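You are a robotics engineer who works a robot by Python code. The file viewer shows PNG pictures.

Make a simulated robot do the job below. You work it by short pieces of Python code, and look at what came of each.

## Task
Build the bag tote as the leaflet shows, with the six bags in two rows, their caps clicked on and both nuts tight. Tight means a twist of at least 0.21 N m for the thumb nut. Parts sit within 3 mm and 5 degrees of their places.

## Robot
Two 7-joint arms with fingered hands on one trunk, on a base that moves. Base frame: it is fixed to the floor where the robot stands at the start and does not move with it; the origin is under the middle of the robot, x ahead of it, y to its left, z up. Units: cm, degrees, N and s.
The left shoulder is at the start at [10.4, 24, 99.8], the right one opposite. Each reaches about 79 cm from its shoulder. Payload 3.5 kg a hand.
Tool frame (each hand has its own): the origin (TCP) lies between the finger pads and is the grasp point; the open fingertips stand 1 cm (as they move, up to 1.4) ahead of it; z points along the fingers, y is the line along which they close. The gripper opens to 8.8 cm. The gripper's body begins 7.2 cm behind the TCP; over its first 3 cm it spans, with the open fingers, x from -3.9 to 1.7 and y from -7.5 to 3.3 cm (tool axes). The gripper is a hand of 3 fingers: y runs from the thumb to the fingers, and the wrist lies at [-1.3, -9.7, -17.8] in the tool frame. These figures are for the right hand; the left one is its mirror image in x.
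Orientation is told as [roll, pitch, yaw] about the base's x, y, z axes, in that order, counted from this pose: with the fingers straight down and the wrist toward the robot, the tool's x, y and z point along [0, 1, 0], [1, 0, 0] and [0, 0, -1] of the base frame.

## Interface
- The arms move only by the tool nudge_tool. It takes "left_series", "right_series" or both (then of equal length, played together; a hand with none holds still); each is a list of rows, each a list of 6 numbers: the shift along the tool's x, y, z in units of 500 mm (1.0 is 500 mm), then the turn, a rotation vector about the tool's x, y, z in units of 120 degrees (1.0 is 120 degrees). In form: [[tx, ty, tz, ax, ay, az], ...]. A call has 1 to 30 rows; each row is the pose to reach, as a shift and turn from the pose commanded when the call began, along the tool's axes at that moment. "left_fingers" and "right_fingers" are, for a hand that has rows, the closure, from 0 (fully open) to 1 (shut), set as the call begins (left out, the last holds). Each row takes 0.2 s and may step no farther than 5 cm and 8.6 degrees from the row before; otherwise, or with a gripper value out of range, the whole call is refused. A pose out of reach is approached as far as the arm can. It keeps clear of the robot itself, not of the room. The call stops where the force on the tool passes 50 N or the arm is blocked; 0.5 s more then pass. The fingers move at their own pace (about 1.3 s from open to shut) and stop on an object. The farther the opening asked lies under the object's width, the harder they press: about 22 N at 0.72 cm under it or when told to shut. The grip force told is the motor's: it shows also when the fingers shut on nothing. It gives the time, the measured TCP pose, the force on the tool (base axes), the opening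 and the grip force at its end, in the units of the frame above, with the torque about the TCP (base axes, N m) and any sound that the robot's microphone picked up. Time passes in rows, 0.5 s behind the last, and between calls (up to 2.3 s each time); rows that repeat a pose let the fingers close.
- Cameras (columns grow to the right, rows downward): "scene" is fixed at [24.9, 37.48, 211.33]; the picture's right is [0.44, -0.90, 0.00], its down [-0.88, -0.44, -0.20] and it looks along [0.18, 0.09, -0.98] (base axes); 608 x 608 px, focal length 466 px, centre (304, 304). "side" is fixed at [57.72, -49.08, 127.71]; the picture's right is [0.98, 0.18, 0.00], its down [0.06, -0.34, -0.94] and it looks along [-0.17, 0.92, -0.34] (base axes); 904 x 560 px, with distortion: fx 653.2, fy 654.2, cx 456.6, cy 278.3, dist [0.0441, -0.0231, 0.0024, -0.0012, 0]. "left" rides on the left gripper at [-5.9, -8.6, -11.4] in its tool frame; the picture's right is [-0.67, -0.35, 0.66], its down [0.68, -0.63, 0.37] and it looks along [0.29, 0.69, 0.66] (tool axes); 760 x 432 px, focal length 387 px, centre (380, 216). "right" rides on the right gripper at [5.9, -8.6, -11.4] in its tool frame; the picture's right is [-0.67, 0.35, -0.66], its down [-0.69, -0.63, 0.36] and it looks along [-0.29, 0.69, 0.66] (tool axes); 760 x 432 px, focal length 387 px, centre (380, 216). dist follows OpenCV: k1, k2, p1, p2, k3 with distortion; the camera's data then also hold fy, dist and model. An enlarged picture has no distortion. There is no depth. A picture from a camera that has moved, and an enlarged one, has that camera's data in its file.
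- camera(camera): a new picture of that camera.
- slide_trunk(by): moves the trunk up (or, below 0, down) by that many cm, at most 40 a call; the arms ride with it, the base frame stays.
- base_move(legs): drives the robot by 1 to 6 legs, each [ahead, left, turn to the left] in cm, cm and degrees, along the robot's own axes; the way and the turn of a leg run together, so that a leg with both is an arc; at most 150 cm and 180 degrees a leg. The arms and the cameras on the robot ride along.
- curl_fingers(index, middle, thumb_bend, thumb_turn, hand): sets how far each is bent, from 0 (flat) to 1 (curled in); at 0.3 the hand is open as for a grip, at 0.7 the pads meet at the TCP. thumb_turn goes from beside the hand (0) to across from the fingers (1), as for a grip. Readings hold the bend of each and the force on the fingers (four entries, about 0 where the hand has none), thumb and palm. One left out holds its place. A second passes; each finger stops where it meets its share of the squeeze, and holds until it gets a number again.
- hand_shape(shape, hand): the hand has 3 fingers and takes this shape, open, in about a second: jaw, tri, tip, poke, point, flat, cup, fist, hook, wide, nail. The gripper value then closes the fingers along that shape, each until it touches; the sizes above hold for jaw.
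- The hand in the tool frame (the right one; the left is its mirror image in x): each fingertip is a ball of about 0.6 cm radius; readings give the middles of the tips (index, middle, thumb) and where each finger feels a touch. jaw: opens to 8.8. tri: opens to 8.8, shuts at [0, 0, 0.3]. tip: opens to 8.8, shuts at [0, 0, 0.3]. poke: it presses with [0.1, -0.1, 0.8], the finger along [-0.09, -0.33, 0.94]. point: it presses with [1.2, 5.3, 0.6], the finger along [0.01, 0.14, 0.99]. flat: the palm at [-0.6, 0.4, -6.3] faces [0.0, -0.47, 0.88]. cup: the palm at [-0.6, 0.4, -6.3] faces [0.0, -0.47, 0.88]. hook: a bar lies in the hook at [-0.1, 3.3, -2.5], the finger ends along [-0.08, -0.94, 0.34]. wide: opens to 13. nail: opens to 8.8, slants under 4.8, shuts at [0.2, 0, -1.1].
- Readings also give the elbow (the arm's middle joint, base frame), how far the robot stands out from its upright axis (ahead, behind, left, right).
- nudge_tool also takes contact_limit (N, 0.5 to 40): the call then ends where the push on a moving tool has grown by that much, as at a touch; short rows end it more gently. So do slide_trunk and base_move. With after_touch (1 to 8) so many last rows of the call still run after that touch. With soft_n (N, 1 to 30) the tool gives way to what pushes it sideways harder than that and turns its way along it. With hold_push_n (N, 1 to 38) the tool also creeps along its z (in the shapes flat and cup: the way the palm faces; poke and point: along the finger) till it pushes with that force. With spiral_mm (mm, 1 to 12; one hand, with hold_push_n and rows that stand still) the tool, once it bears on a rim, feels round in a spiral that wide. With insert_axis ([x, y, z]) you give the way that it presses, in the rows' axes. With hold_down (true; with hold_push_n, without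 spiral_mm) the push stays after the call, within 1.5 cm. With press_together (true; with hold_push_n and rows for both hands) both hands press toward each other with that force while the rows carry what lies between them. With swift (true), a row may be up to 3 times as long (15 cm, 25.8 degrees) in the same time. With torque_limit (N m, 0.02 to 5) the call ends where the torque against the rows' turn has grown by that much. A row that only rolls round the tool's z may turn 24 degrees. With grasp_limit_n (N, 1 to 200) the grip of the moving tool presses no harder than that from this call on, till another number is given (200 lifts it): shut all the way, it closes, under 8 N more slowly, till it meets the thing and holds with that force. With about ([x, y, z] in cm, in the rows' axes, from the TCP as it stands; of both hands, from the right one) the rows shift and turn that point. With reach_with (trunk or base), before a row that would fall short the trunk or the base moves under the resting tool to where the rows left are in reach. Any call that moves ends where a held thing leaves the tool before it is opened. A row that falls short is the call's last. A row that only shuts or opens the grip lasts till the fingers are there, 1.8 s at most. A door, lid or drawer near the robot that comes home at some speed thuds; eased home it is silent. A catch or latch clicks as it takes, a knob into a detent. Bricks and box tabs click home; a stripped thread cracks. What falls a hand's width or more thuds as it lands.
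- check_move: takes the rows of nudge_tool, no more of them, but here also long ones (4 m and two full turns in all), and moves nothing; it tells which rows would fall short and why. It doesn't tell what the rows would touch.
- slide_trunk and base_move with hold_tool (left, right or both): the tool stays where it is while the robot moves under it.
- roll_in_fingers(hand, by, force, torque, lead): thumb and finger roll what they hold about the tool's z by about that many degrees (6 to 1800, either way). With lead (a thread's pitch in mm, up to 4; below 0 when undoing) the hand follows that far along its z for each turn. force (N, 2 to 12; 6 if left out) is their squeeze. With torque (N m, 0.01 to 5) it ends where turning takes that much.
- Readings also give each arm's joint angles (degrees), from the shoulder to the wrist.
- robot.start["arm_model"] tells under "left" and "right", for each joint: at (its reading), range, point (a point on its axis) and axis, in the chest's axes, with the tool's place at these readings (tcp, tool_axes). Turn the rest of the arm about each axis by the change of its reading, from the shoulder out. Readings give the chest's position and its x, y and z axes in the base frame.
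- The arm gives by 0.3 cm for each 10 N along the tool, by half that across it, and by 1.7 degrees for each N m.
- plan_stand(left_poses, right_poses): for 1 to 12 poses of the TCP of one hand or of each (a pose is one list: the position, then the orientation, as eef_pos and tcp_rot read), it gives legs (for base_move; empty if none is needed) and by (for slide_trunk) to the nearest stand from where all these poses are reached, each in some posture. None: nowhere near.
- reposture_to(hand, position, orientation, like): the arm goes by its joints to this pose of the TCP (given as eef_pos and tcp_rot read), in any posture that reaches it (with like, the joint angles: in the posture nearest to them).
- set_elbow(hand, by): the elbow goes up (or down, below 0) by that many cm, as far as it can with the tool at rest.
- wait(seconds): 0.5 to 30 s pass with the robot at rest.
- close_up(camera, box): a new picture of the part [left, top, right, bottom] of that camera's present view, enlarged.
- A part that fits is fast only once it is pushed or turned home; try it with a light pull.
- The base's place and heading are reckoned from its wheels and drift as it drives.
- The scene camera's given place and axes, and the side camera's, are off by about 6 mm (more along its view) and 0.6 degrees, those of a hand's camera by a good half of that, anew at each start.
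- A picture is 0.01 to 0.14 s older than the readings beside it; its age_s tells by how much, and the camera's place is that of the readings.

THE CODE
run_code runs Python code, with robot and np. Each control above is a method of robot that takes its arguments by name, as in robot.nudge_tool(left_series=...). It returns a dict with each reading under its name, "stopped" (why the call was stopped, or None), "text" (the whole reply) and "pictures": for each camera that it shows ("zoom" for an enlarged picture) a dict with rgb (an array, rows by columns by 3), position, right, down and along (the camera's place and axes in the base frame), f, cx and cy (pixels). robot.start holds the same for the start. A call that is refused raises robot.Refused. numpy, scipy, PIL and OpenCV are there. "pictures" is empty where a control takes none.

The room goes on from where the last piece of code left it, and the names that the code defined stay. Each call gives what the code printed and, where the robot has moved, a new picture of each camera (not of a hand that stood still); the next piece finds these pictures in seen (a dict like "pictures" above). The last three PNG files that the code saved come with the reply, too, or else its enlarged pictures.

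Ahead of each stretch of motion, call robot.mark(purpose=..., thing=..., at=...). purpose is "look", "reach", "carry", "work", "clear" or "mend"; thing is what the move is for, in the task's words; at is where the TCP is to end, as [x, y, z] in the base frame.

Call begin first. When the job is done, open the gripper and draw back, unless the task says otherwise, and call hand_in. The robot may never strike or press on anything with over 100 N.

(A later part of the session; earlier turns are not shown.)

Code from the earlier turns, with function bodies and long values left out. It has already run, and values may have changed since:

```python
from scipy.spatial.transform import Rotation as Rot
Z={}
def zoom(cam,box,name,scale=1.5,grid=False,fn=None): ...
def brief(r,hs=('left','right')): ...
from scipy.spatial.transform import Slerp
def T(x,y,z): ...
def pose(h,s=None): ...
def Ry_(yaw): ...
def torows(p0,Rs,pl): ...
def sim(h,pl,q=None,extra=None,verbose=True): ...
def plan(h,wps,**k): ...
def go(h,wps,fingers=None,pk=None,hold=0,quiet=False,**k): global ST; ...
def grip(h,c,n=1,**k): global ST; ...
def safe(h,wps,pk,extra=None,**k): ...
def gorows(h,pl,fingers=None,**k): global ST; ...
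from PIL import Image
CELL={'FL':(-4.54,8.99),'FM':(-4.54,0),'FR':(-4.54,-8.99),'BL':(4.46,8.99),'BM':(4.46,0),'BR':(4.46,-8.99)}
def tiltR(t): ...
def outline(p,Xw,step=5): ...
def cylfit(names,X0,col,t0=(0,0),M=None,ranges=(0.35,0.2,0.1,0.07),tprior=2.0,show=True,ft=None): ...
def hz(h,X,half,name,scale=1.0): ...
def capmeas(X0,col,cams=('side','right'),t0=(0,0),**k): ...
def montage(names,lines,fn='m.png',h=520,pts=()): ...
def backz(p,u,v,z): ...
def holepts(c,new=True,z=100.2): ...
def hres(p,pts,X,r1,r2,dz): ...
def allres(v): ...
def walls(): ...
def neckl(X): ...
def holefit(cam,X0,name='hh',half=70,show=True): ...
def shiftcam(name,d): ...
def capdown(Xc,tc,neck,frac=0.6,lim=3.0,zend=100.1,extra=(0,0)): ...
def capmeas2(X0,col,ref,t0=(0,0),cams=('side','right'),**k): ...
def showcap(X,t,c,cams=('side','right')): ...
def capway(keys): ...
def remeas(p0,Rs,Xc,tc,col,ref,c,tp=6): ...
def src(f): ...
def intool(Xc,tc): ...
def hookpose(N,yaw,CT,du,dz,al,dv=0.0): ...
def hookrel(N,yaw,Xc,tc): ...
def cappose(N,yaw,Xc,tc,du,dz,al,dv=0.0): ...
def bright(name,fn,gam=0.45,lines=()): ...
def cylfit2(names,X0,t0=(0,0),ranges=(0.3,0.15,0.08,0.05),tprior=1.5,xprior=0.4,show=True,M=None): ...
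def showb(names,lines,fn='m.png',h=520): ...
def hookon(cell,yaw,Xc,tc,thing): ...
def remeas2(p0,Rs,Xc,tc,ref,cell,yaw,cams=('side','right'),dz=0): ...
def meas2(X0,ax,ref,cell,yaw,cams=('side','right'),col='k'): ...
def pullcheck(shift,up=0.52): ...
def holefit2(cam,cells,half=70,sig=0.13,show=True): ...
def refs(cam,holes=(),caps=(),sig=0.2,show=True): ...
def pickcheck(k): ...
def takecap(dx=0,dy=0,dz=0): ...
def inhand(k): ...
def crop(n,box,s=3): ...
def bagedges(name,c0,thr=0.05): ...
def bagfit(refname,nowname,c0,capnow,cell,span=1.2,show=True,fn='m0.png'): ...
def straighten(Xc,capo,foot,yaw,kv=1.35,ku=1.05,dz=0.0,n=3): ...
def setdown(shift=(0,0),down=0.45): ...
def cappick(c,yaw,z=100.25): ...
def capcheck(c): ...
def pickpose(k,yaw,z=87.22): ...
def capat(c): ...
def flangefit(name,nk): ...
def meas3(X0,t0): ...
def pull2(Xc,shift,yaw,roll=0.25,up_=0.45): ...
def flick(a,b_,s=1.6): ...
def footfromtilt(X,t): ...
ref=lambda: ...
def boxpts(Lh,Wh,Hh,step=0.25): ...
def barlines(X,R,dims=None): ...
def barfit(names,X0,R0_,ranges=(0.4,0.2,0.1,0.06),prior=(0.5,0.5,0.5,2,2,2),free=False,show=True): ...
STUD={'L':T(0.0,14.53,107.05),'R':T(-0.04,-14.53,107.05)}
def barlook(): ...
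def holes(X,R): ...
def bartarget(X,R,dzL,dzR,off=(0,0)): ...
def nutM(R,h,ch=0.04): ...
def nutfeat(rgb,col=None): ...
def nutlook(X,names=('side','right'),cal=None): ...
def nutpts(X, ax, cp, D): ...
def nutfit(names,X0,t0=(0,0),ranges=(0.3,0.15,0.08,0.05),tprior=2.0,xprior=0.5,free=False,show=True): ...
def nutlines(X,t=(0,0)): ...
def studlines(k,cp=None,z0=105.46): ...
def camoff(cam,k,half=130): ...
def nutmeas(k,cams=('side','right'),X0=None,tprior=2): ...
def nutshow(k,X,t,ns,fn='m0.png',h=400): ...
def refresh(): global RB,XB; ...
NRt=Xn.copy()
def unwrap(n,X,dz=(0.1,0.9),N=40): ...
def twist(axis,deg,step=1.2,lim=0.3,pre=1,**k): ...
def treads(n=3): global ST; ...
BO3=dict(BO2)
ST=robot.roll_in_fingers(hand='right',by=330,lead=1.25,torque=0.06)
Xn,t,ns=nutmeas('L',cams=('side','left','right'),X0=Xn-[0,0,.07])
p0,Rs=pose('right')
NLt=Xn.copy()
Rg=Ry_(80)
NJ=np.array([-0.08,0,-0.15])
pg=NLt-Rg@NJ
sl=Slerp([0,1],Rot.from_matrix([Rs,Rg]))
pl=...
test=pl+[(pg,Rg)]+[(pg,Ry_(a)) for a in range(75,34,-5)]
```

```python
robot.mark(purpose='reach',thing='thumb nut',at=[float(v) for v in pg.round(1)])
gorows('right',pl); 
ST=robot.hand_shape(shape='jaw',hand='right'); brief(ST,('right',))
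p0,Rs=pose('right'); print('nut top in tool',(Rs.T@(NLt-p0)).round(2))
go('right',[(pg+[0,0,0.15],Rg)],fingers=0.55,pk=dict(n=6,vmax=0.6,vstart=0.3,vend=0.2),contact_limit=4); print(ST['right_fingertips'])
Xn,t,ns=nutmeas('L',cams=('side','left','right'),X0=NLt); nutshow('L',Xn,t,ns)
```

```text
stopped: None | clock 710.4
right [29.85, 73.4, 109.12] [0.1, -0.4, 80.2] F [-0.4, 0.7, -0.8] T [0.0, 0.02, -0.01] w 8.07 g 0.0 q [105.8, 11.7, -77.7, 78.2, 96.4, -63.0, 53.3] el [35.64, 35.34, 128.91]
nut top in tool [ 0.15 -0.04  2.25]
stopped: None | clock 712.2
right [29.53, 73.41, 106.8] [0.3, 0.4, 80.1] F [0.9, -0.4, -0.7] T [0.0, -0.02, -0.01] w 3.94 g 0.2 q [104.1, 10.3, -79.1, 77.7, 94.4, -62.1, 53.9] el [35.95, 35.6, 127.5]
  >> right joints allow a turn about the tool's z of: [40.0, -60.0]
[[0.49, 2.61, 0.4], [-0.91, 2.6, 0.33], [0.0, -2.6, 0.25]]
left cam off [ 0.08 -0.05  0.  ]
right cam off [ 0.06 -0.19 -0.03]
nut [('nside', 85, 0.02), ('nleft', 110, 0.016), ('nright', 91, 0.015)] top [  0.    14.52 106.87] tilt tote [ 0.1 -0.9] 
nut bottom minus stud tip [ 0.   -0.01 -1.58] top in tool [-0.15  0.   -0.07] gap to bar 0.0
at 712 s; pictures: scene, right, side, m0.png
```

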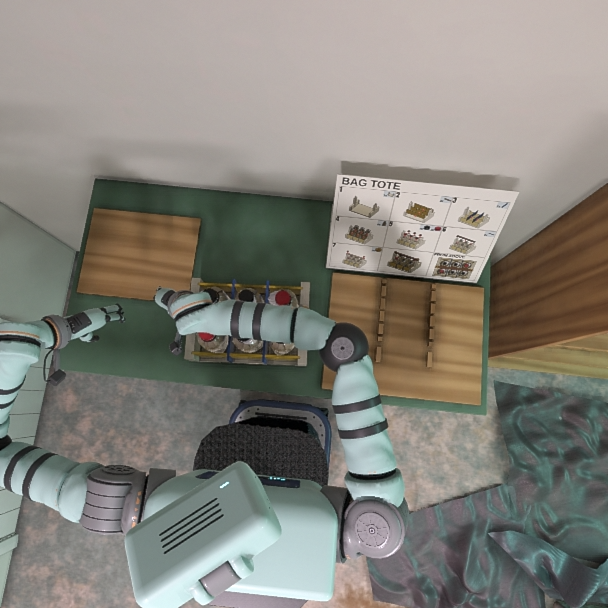

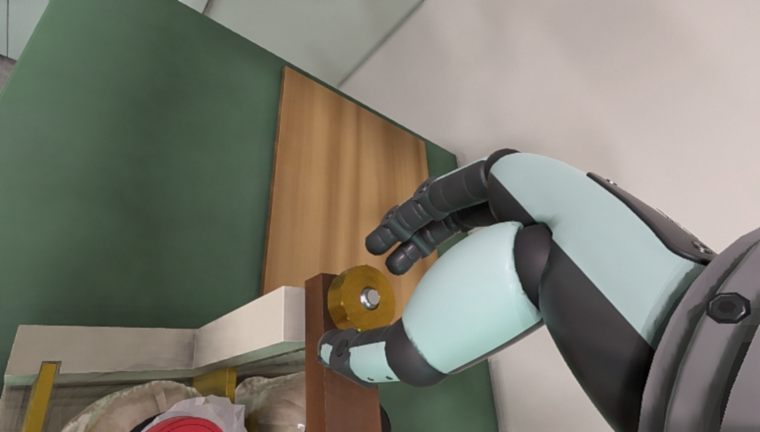

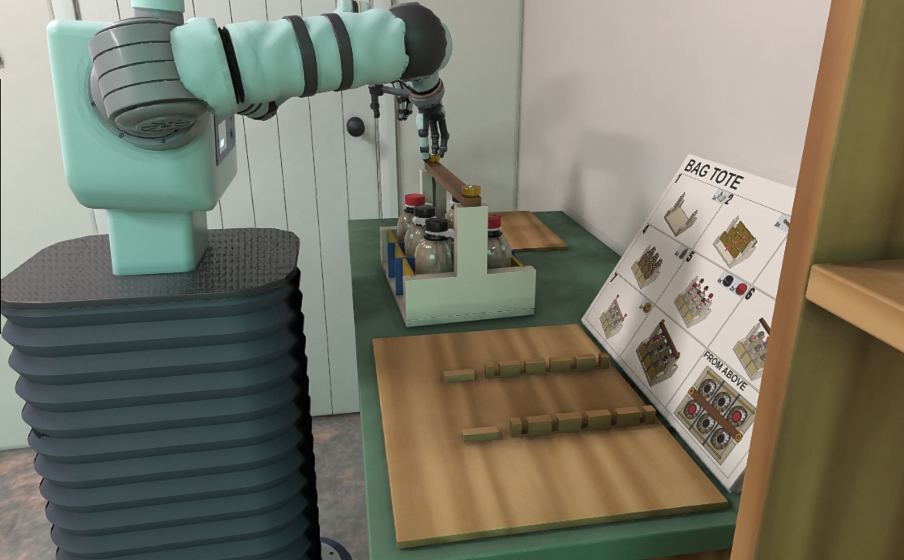

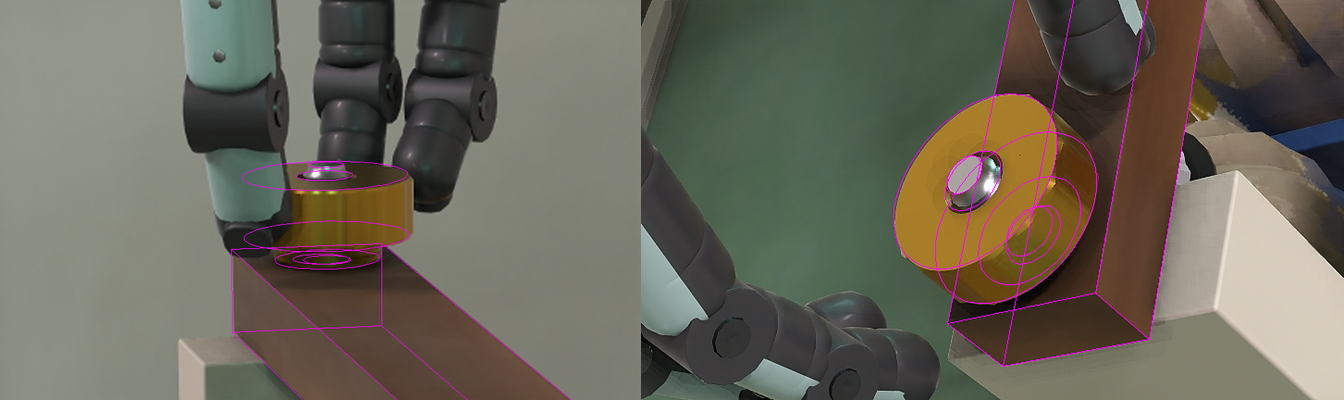

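```python
robot.mark(purpose='work',thing='thumb nut',at=[float(v) for v in pg.round(1)])
p0,Rs=pose('right'); d=Rs@np.array([-0.08,-0.06,0.1])
gorows('right',[(p0+d*0.6,Rs),(p0+d,Rs)],fingers=0.66,contact_limit=4)
grip('right',0.83,n=3,grasp_limit_n=18); print(ST.get('right_mean force'))
Xn,t,ns=nutmeas('L',cams=('side','left','right'),X0=NLt); nutshow('L',Xn,t,ns); Z['j0']=Z['nside']; Z['jl0']=Z['nleft']
```

```text
stopped: None | clock 714.8
right [29.57, 73.39, 106.95] [0.2, 0.4, 80.1] F [-2.3, 1.4, 0.2] T [0.04, -0.02, -0.03] w 1.92 g 9.1 q [104.1, 10.5, -79.1, 78.0, 94.3, -62.0, 54.0] el [36.03, 35.62, 127.44]
  >> right joints allow a turn about the tool's z of: [40.0, -60.0]
tips [[0.46, 1.47, 0.42], [-0.93, 1.56, 0.29], [0.15, -1.81, 0.15]] ff [7.4, 2.9, 0.1, 0.0, 9.5, 0.0]
[-0.88, -0.24, 0.25]
left cam off [ 0.07 -0.04  0.01]
right cam off [-0.   -0.   -0.01]
nut [('nside', 84, 0.022), ('nleft', 85, 0.011), ('nright', 67, 0.02)] top [  0.03  14.53 106.86] tilt tote [-0.9 -0.2] 
nut bottom minus stud tip [ 0.01 -0.02 -1.59] top in tool [-0.12  0.04  0.09] gap to bar -0.01
at 715 s; pictures: scene, right, side, m0.png
```

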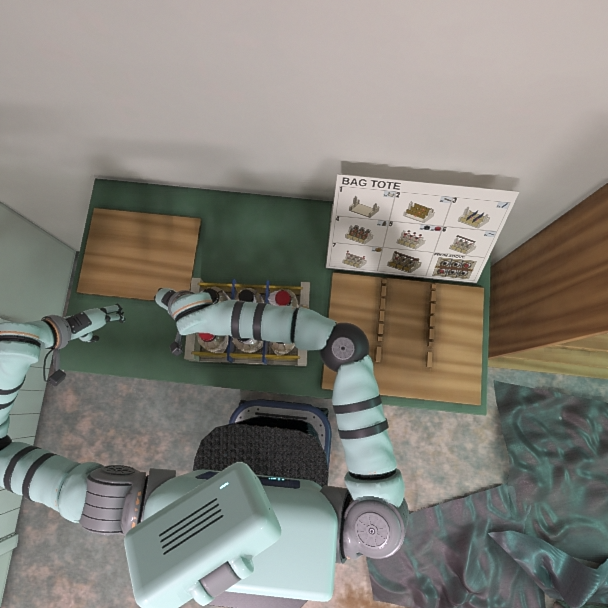

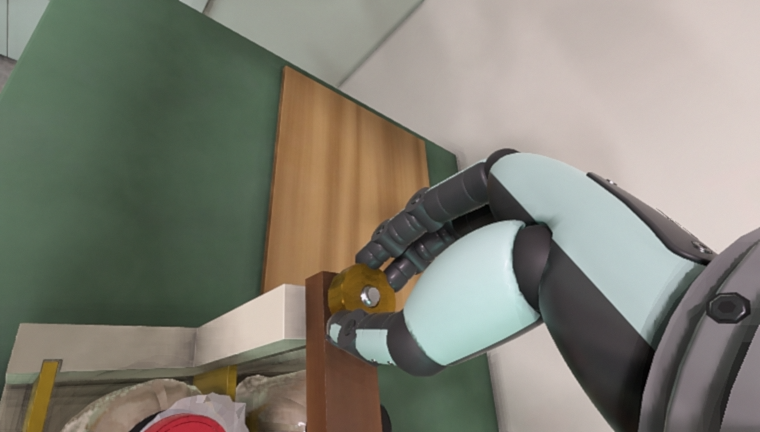

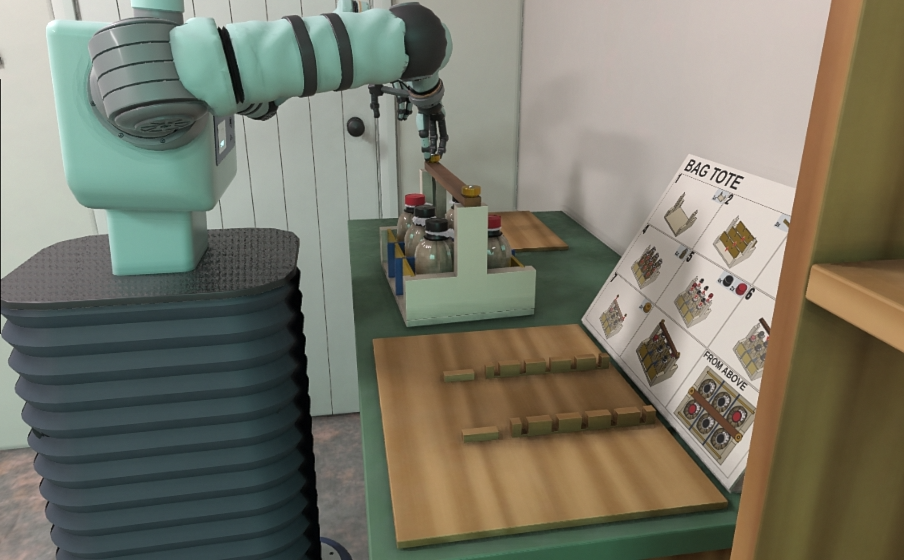

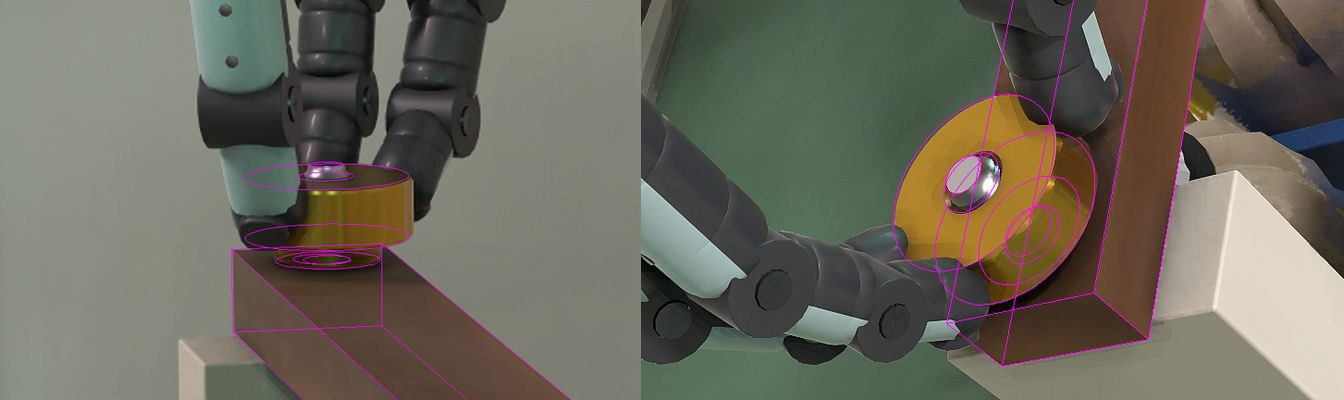

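```python
p0,Rs=pose('right'); d=Rs@np.array([-0.05,0,0.3])
robot.mark(purpose='mend',thing='thumb nut',at=[float(v) for v in (p0+d).round(1)])
gorows('right',[(p0,Rs),(p0+d*0.5,Rs),(p0+d,Rs)],fingers=0.66); brief(ST,('right',))
robot.mark(purpose='work',thing='thumb nut',at=[float(v) for v in (p0+d).round(1)])
grip('right',0.83,n=3,grasp_limit_n=18); print(ST.get('right_mean force'))
Xn,t,ns=nutmeas('L',cams=('side','left','right'),X0=NLt); nutshow('L',Xn,t,ns); Z['j0']=Z['nside']; Z['jl0']=Z['nleft']
```

```text
stopped: None | clock 716.6
right [29.72, 73.24, 106.55] [0.2, 0.4, 80.1] F [0.1, 0.4, -0.8] T [-0.03, -0.02, 0.03] w 2.89 g 0.0 q [103.7, 10.5, -79.3, 78.1, 93.8, -61.8, 54.0] el [36.16, 35.53, 127.02]
  >> right joints allow a turn about the tool's z of: [40.0, -70.0]
stopped: None | clock 718.3
right [29.67, 73.22, 106.56] [0.2, 0.2, 80.1] F [-0.3, -2.1, -0.1] T [0.01, -0.01, -0.03] w 1.84 g 13.1 q [103.7, 10.5, -79.4, 78.1, 93.8, -61.8, 54.1] el [36.16, 35.53, 127.02]
  >> right joints allow a turn about the tool's z of: [40.0, -70.0]
tips [[0.51, 1.59, 0.34], [-0.91, 1.63, 0.27], [0.16, -1.69, 0.29]] ff [7.9, 6.2, 0.0, 0.0, 14.7, 0.0]
[-0.77, -0.75, 0.19]
left cam off [ 0.07 -0.03  0.01]
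right cam off [ 0.06 -0.07 -0.05]
nut [('nside', 65, 0.027), ('nleft', 90, 0.015), ('nright', 66, 0.011)] top [  0.02  14.5  106.86] tilt tote [ 0.1 -0.8] 
nut bottom minus stud tip [ 0.01 -0.03 -1.59] top in tool [-0.    0.15 -0.3 ] gap to bar -0.01
at 718 s; pictures: scene, right, side, m0.png
```

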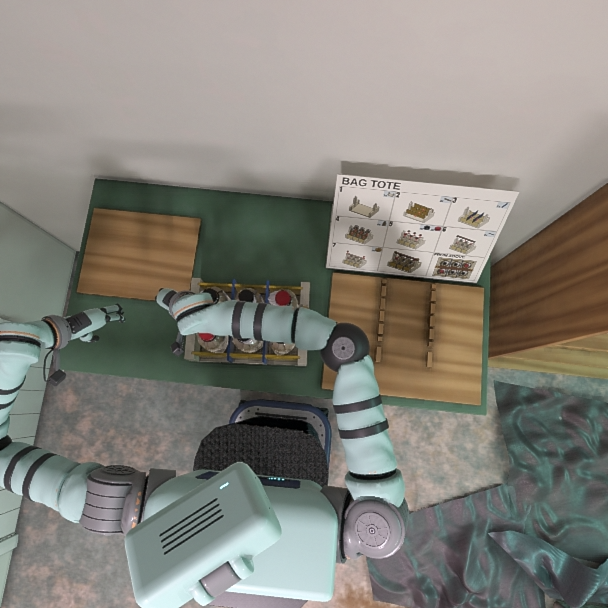

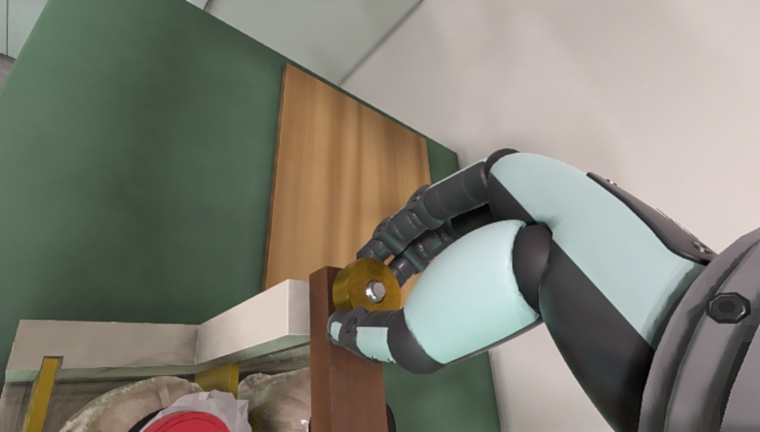

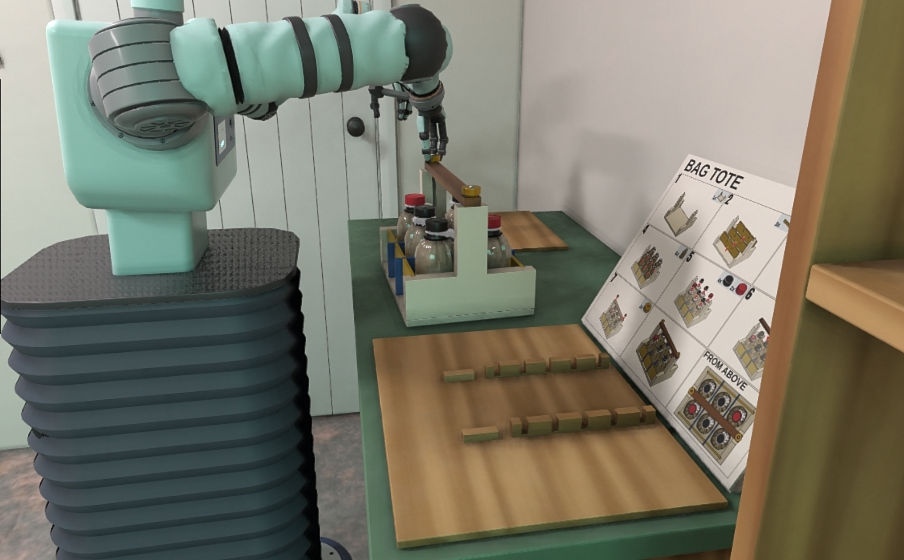

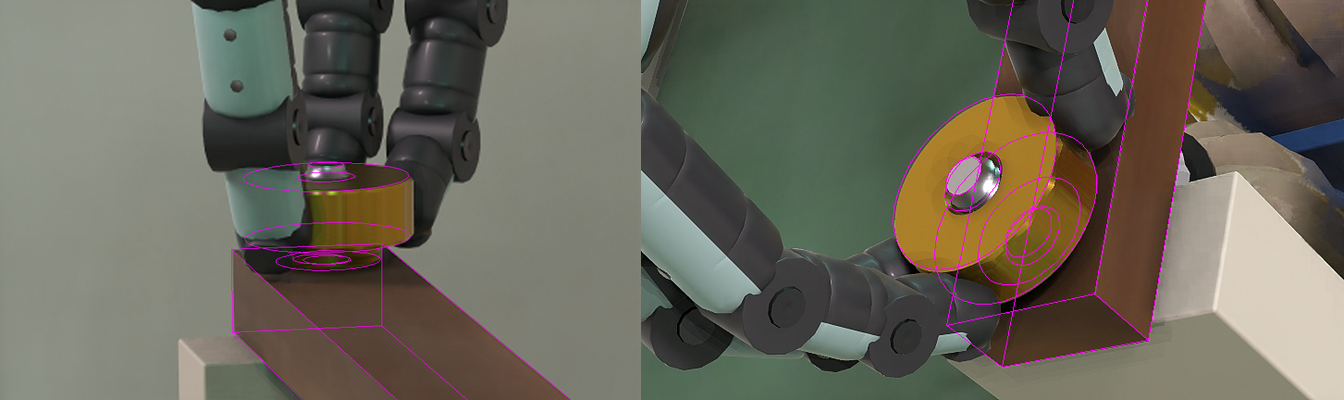

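```python
p0,Rs=pose('right'); ax=p0+Rs@np.array([-0.08,0.03,0])
twist(ax,26,step=2.0,pre=0,lim=0.28); print(ST['right_bend'])
Xn,t,ns=nutmeas('L',cams=('side','left','right'),X0=NLt); nutshow('L',Xn,t,ns); Z['j1']=Z['nside']; Z['jl1']=Z['nleft']
Image.fromarray(np.vstack([unwrap(n,NLt) for n in ('jl0','jl1')])).resize((1120,320)).save('m1.png')
```

```text
stopped: None | clock 722.9
right [29.45, 73.38, 106.46] [0.1, 0.2, 54.5] F [-4.5, 4.5, 1.5] T [0.02, -0.03, 0.27] w 1.94 g 14.0 q [111.4, 7.0, -85.6, 78.9, 90.5, -71.7, 91.7] el [33.74, 37.63, 130.05]
  >> right joints allow a turn about the tool's z of: [20.0, -90.0]
[[0.59, 1.47, 0.28], [-1.03, 1.72, 0.34], [0.16, -1.69, 0.29]] [10.1, 7.4, 0.0, 0.0, 13.0, 0.1]
[0.63, 0.6, 0.61, 1.0]
left cam off [ 0.05 -0.02  0.04]
right cam off [ 0.02 -0.11 -0.01]
nut [('nside', 96, 0.017), ('nleft', 83, 0.013), ('nright', 62, 0.018)] top [  0.03  14.54 106.86] tilt tote [-0.5 -0.4] 
nut bottom minus stud tip [ 0.01 -0.   -1.59] top in tool [-0.18  0.17 -0.4 ] gap to bar -0.01
at 723 s; pictures: scene, right, side, m0.png, m1.png
```

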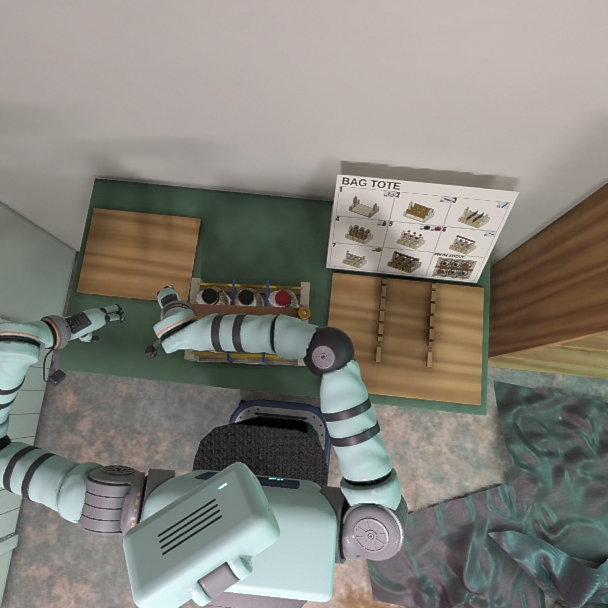

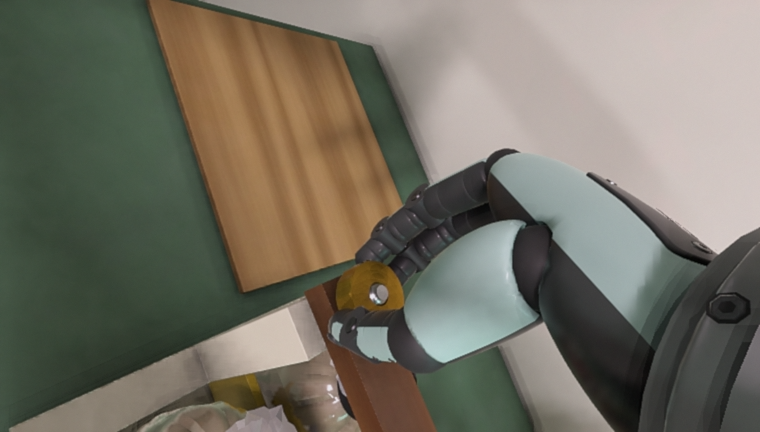

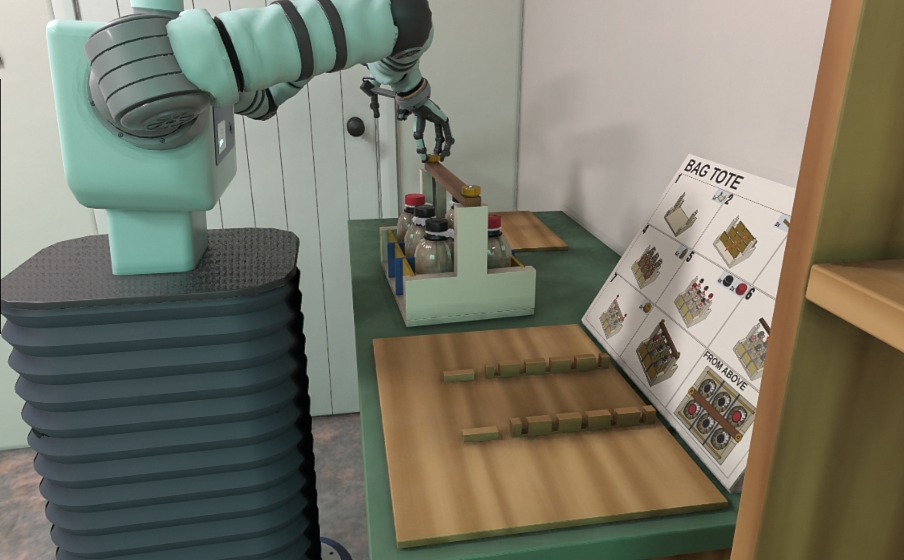

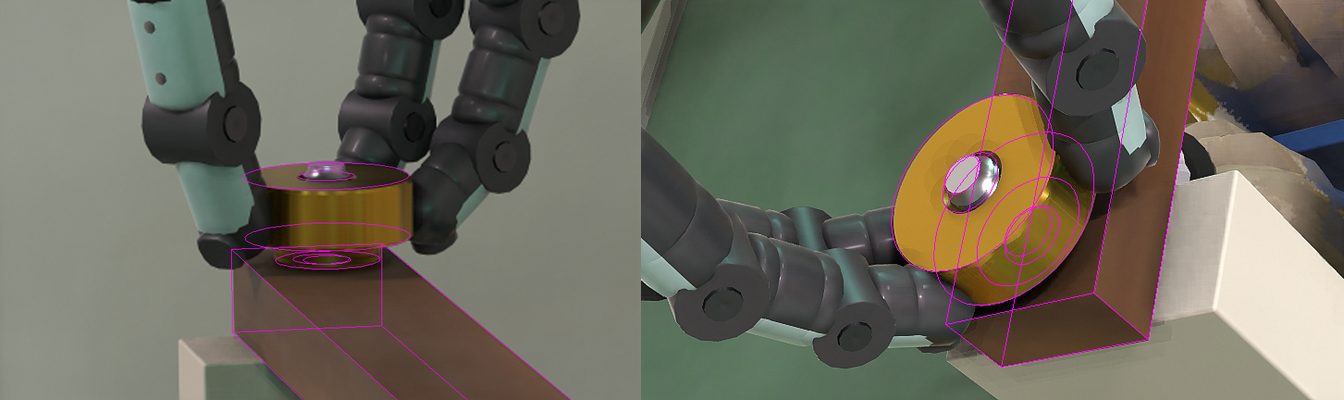

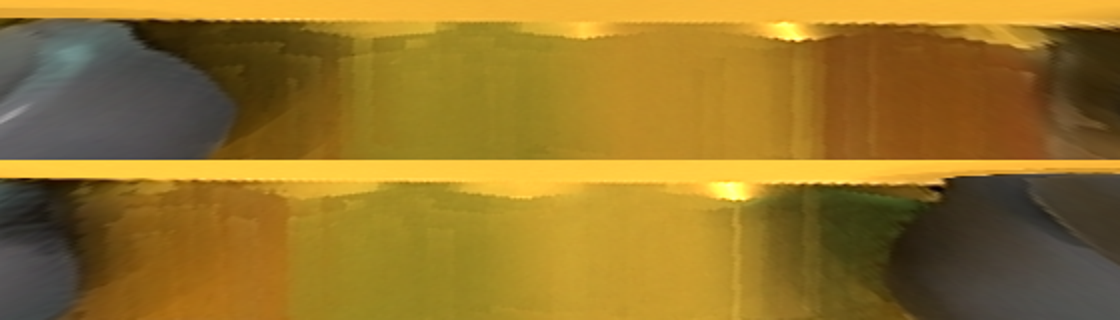

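```python
treads(2)
hz('left',NLt-[0,0,.5],70,'jl2'); shiftcam('jl2',camoff('left','L',80)); hz('side',NLt-[0,0,.7],20,'j2')
Image.fromarray(np.vstack([unwrap(n,NLt) for n in ('jl1','jl2')])).resize((1120,320)).save('m1.png')
showb('j2') if False else Image.fromarray(np.clip(Z['j2']['rgb']*1.7,0,255).astype(np.uint8)).save('m0.png')
```

```text
723.4 [0.01, 0.03, 0.24] [-4.77, 3.88, 0.99] [[0.59, 1.47, 0.28], [-1.03, 1.72, 0.34], [0.16, -1.69, 0.29]] [9.9, 7.5, 0.1, 0.0, 13.1, 0.0] 13.8 ['left_mean force', 'right_mean force']
723.9 [0.02, 0.01, 0.3] [-4.62, 3.6, 0.79] [[0.59, 1.47, 0.28], [-1.03, 1.72, 0.34], [0.16, -1.69, 0.29]] [10.0, 7.5, 0.0, 0.0, 13.0, 0.1] 13.4 ['left_mean force', 'right_mean force']
mean torque [0.01 0.02 0.27]
left cam off [ 0.05 -0.04  0.04]
at 724 s; pictures: scene, side, m1.png, m0.png
```

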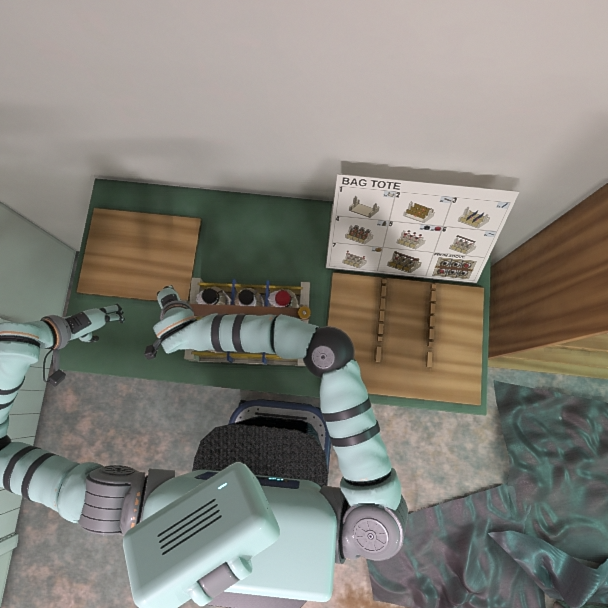

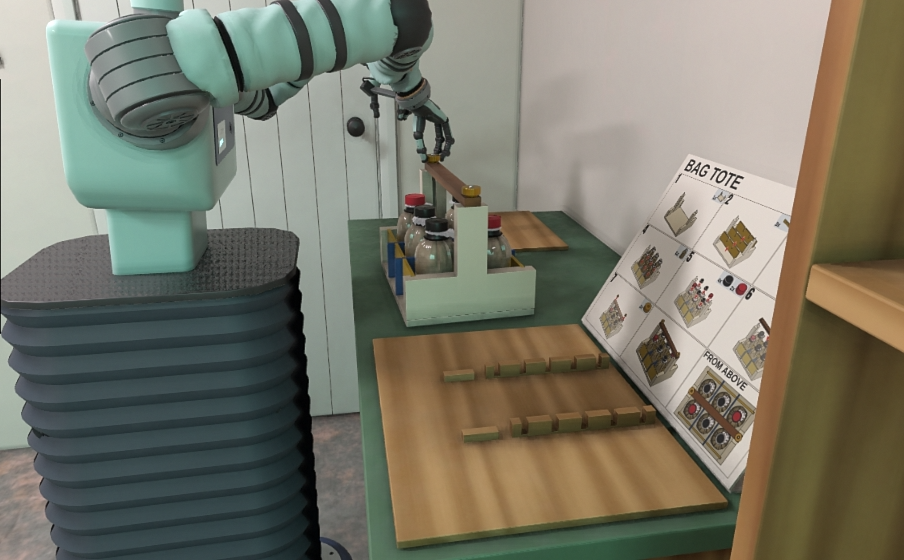

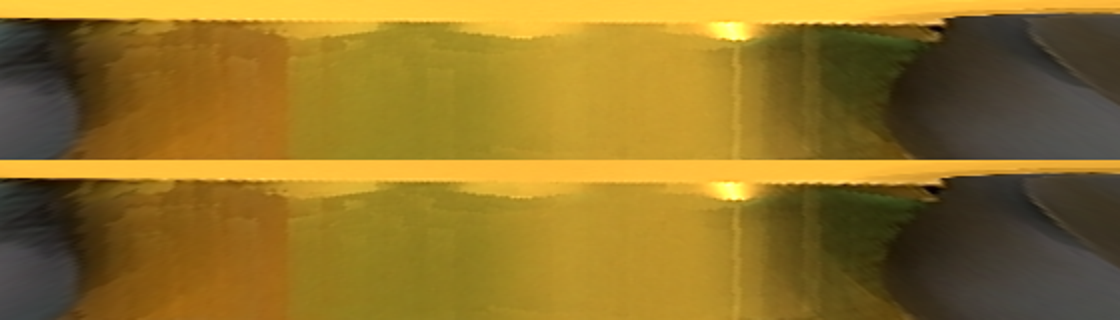

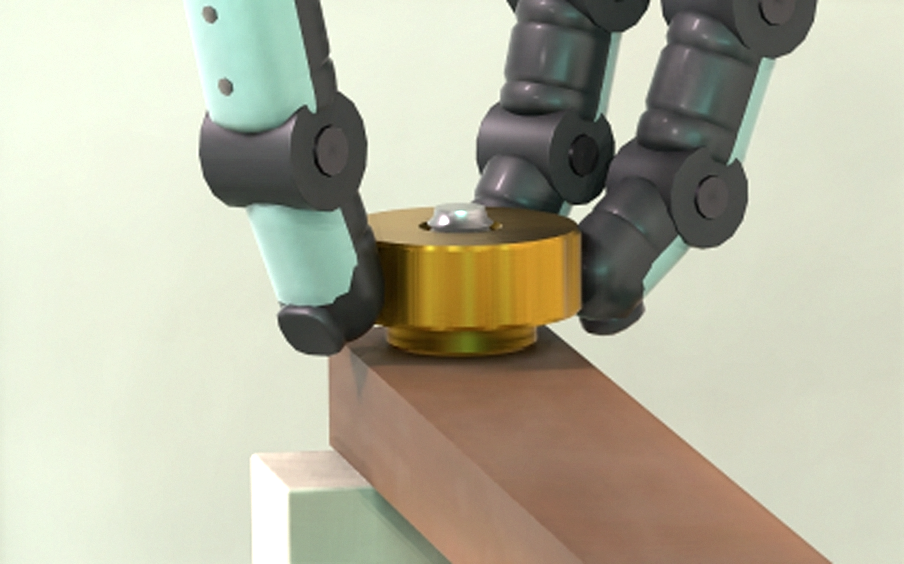

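```python
p0,Rs=pose('right'); ax=p0+Rs@np.array([-0.15,0.03,0])
twist(ax,5,step=1.25,pre=0,lim=0.1)
treads(1)
hz('left',NLt-[0,0,.5],70,'jl3'); shiftcam('jl3',camoff('left','L',80))
Image.fromarray(np.vstack([unwrap(n,NLt) for n in ('jl2','jl3')])).resize((1120,320)).save('m1.png')
```

```text
stopped: None | clock 724.9
right [29.45, 73.41, 106.49] [0.0, 0.2, 49.5] F [-4.0, 3.8, 0.6] T [-0.05, 0.0, 0.31] w 1.94 g 14.5 q [113.0, 5.8, -86.7, 78.2, 91.5, -74.5, 98.3] el [32.9, 38.24, 130.66]
  >> right joints allow a turn about the tool's z of: [10.0, -100.0]
[[0.59, 1.47, 0.28], [-1.03, 1.72, 0.34], [0.03, -1.66, 0.26]] [11.0, 7.1, 0.0, 0.1, 13.8, 0.1]
725.4 [-0.01, 0.01, 0.27] [-4.31, 2.84, 0.07] [[0.59, 1.47, 0.28], [-1.03, 1.72, 0.34], [0.03, -1.66, 0.26]] [11.4, 6.8, 0.1, 0.0, 13.7, 0.1] 14.2 ['left_mean force', 'right_mean force']
mean torque [-0.01  0.01  0.27]
left cam off [ 0.07 -0.05  0.03]
at 725 s; pictures: scene, right, side, m1.png
```

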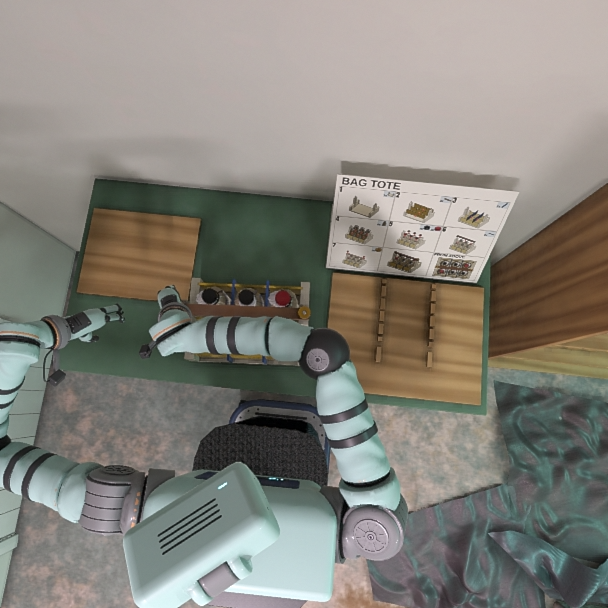

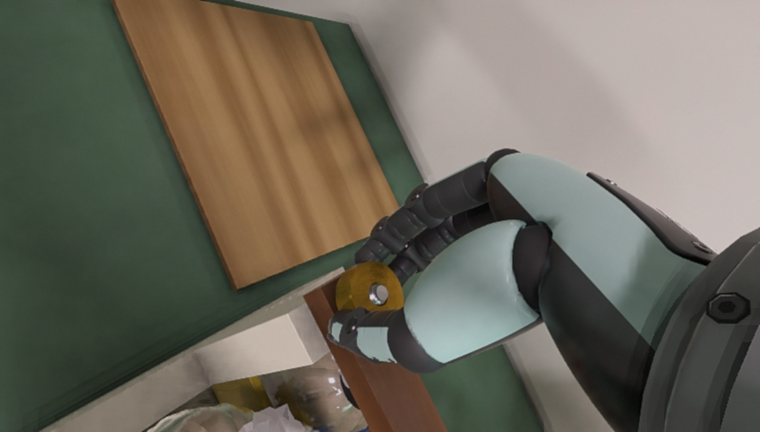

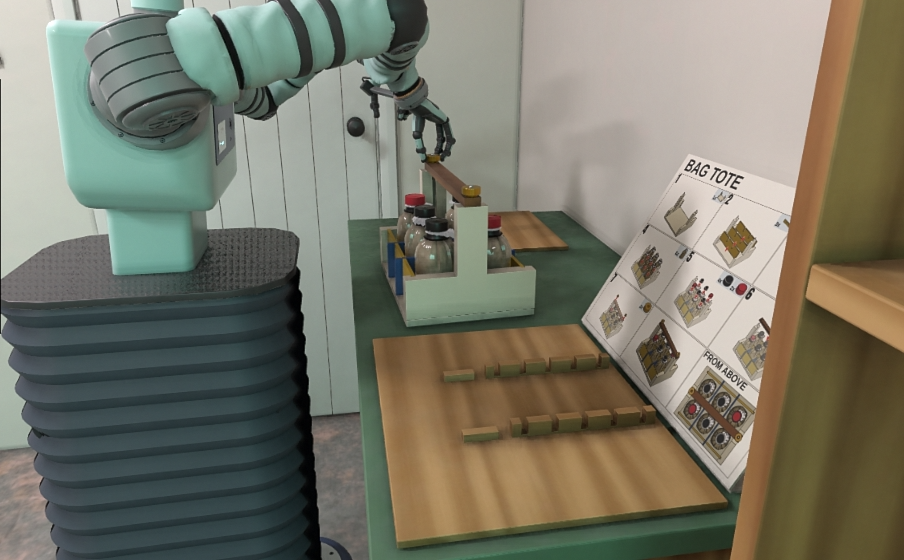

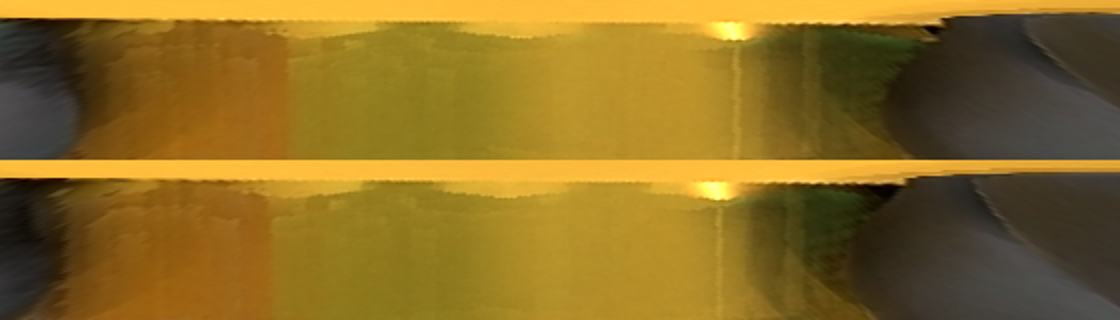

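```python
p0,Rs=pose('right'); pe=T(4,-29,114)
robot.mark(purpose='clear',thing='thumb nut',at=[float(v) for v in pe.round(1)])
grip('right',0.5,grasp_limit_n=12)
p0,Rs=pose('right')
wps=[(p0+[0,0,5.5],Rs),(T(2,-5,113.5),Ry_(55)),(pe,Ry_(62))]
pk=dict(blend=[2.5,6],vmax=3.6,vend=0.4,vstart=0.4,acc=0.8)
safe('right',wps,pk,extra=BO3,open_=4.4)
pl,rows=plan('right',wps,**pk); r=robot.check_move(right_series=rows); print(r['text'][:80])
assert r['text'].startswith('every row')
go('right',wps,pk=pk,fingers=0.3)
```

```text
stopped: None | clock 727.1
right [29.52, 73.46, 106.59] [0.1, 0.1, 49.4] F [-0.4, -0.4, 0.0] T [-0.01, 0.0, -0.01] w 4.25 g 0.1 q [113.1, 5.7, -86.7, 78.0, 91.7, -74.7, 98.2] el [32.52, 38.34, 130.56]
  >> right joints allow a turn about the tool's z of: [10.0, -100.0]
tips [[0.51, 2.74, 0.44], [-0.91, 2.82, 0.41], [0.01, -2.93, 0.35]] ff [0.0, 0.0, 0.0, 0.1, 0.0, 0.0]
19 rows
sim q [ 83.  80. -64. 110. 114. -68.  30.] margin 28 err 0.0 elbow uv [ 34. -13. 129.] {}
hand clearance {('th', 'postL'): 1.9, ('th', 'bar'): 1.2, ('th', 'studs'): 1.6, ('fi', 'postL'): 1.3, ('fi', 'bar'): 0.5, ('fi', 'studs'): 0.9, ('fi2', 'postL'): 2.8, ('fi2', 'bar'): 3.4, ('fi2', 'studs'): 2.6}
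every row is in reach
right fingertips at the last pose, as now bent (base frame
stopped: None | clock 732.1
right [51.12, 35.37, 113.83] [0.3, 0.2, 61.7] F [0.5, 0.3, -0.2] T [-0.01, -0.02, -0.01] w 6.25 g 0.0 q [88.9, 82.1, -71.1, 112.0, 115.2, -64.1, 29.4] el [35.8, -0.33, 130.67]
  >> right joints allow a turn about the tool's z of: [140.0, -70.0]
at 732 s; pictures: scene, right, side
```

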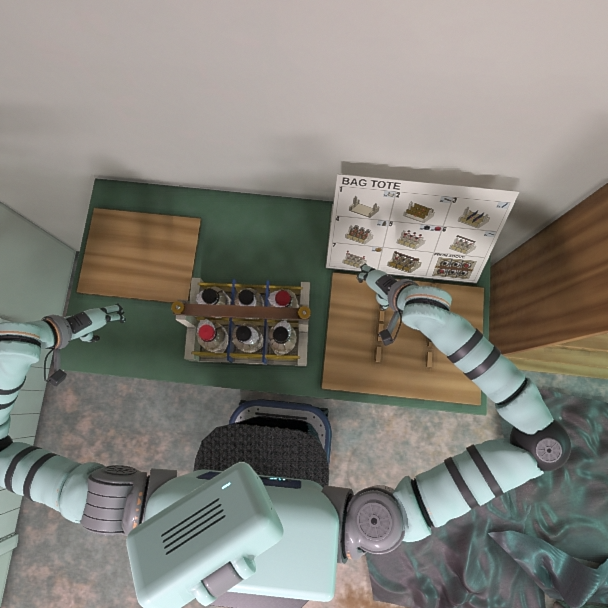

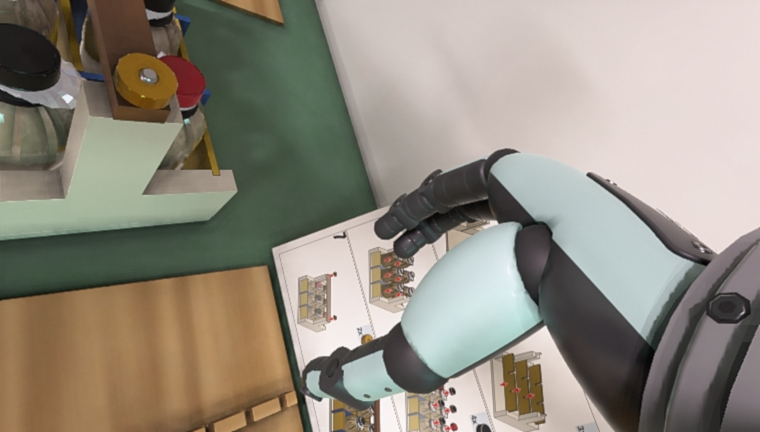

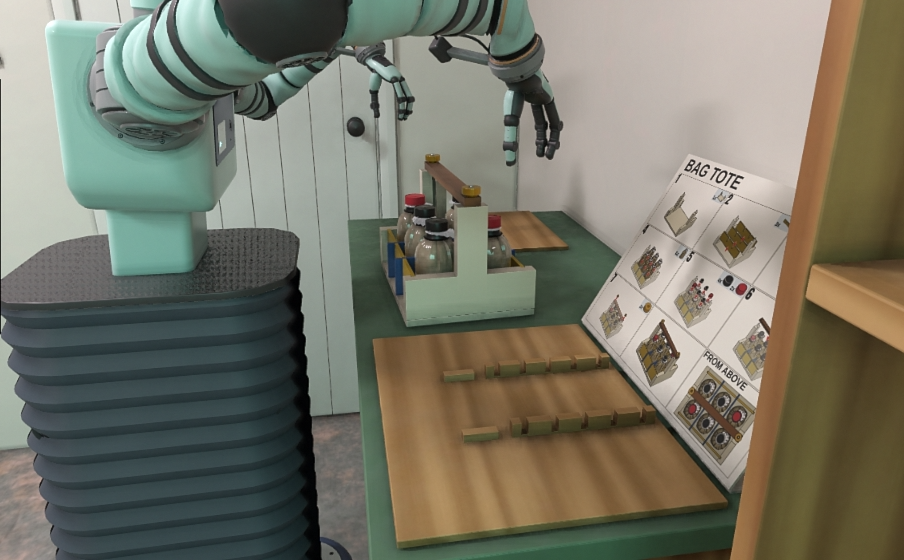

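```python
refresh()
for c in CELL: capat(c)
for k in 'LR':
    X0=np.r_[STUD[k][:2],106.87]; ns=nutlook(X0,('side','scene')); X,t=nutfit(ns,X0,tprior=2)
hz('side',NRt-[0,0,.5],24,'k8')
hz('left',NLt-[0,0,.5],70,'jl4'); shiftcam('jl4',camoff('left','L',80))
Image.fromarray(np.vstack([unwrap(n,NRt) for n in ('k7','k8')]+[unwrap(n,NLt) for n in ('jl3','jl4')])).resize((1120,480)).save('m1.png')
zoom('scene',[165,240,325,400],'fin',1.3,fn='m0')
zoom('side',[655,335,775,475],'lf',0.9,fn='m2')
```

```text
tote [35.78 60.17 24.8 ] 83 med 0.019 shift in tote axes [-0.   -0.03] -0.016
bar [('bsL', 186, 0.005), ('bsR', 246, 0.004), ('bcL', 73, 0.007), ('bcM', 105, 0.004)] mid [ -0.05   0.1  104.77] rot [-0.08  0.3  -0.04] 
FL cap off [-0.03 -0.02]
FM cap off [0.08 0.02]
FR cap off [-0.06  0.07]
BL cap off [-0.01 -0.  ]
BM cap off [ 0.03 -0.03]
BR cap off [ 0.15 -0.02]
nut [('nside', 129, 0.009), ('nscene', 98, 0.015)] top [  0.04  14.57 106.87] tilt tote [0.3 0.1] 
nut [('nside', 115, 0.015), ('nscene', 97, 0.02)] top [  0.02 -14.5  106.87] tilt tote [-0.1  0.2] 
left cam off [0.06 0.04 0.02]
at 732 s; pictures: m1.png, m0.png, m2.png
```

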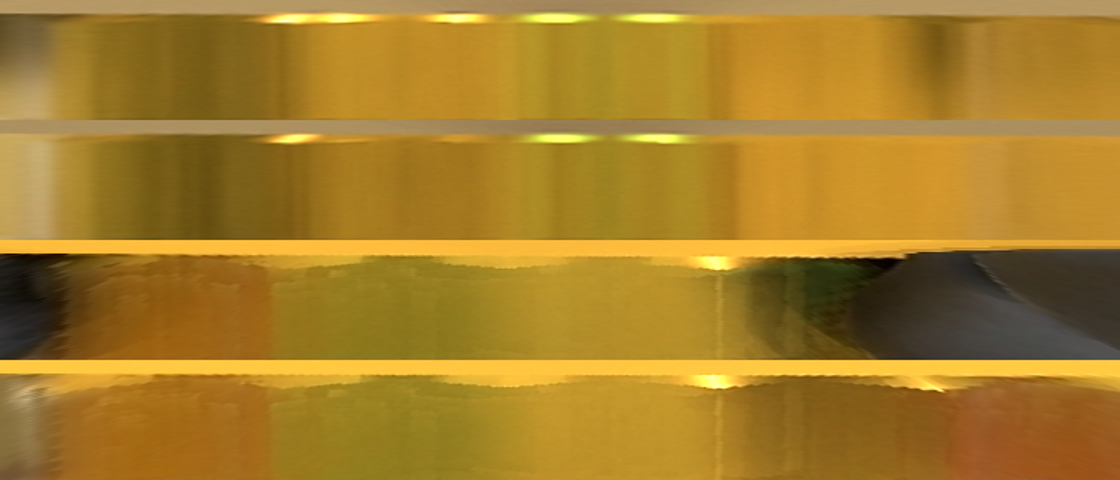

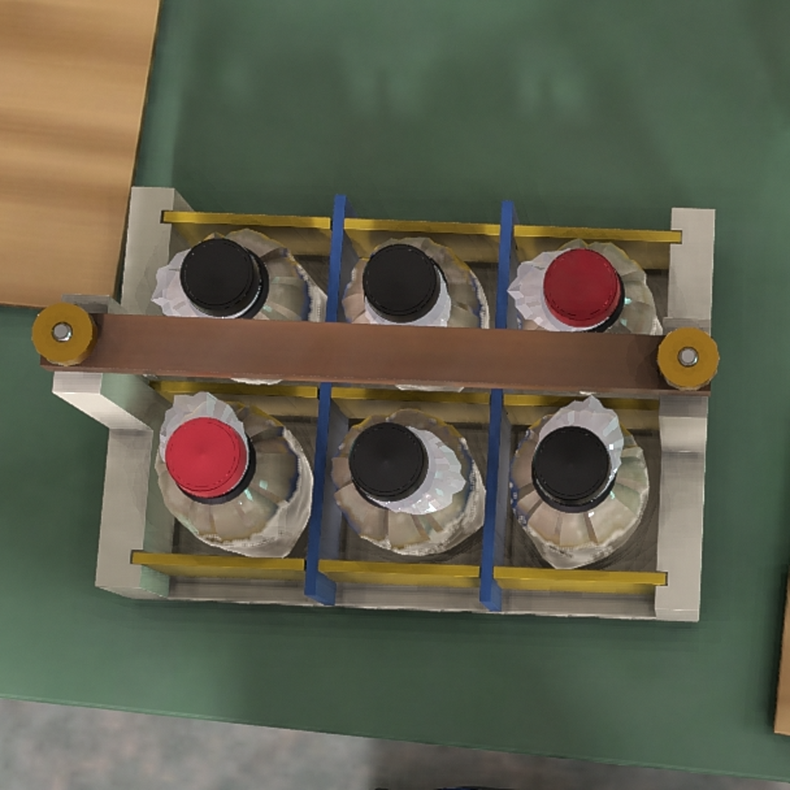

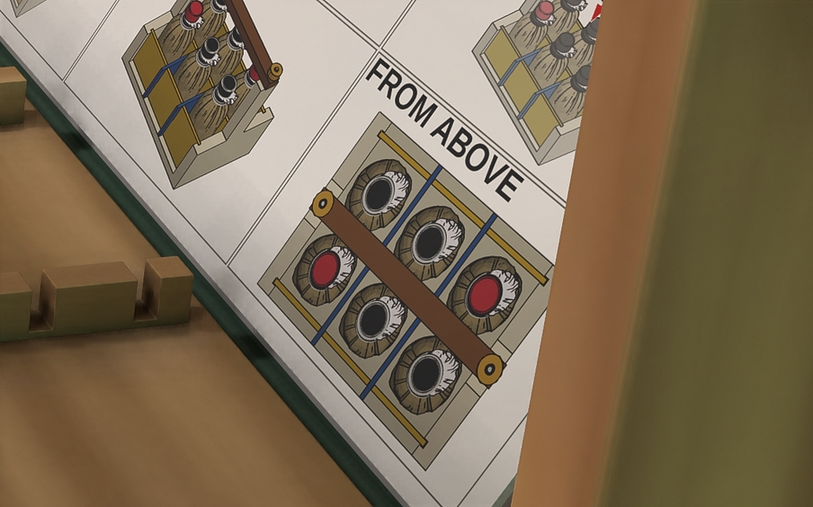

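Request:
hand_in()

```text
Handed in.
```

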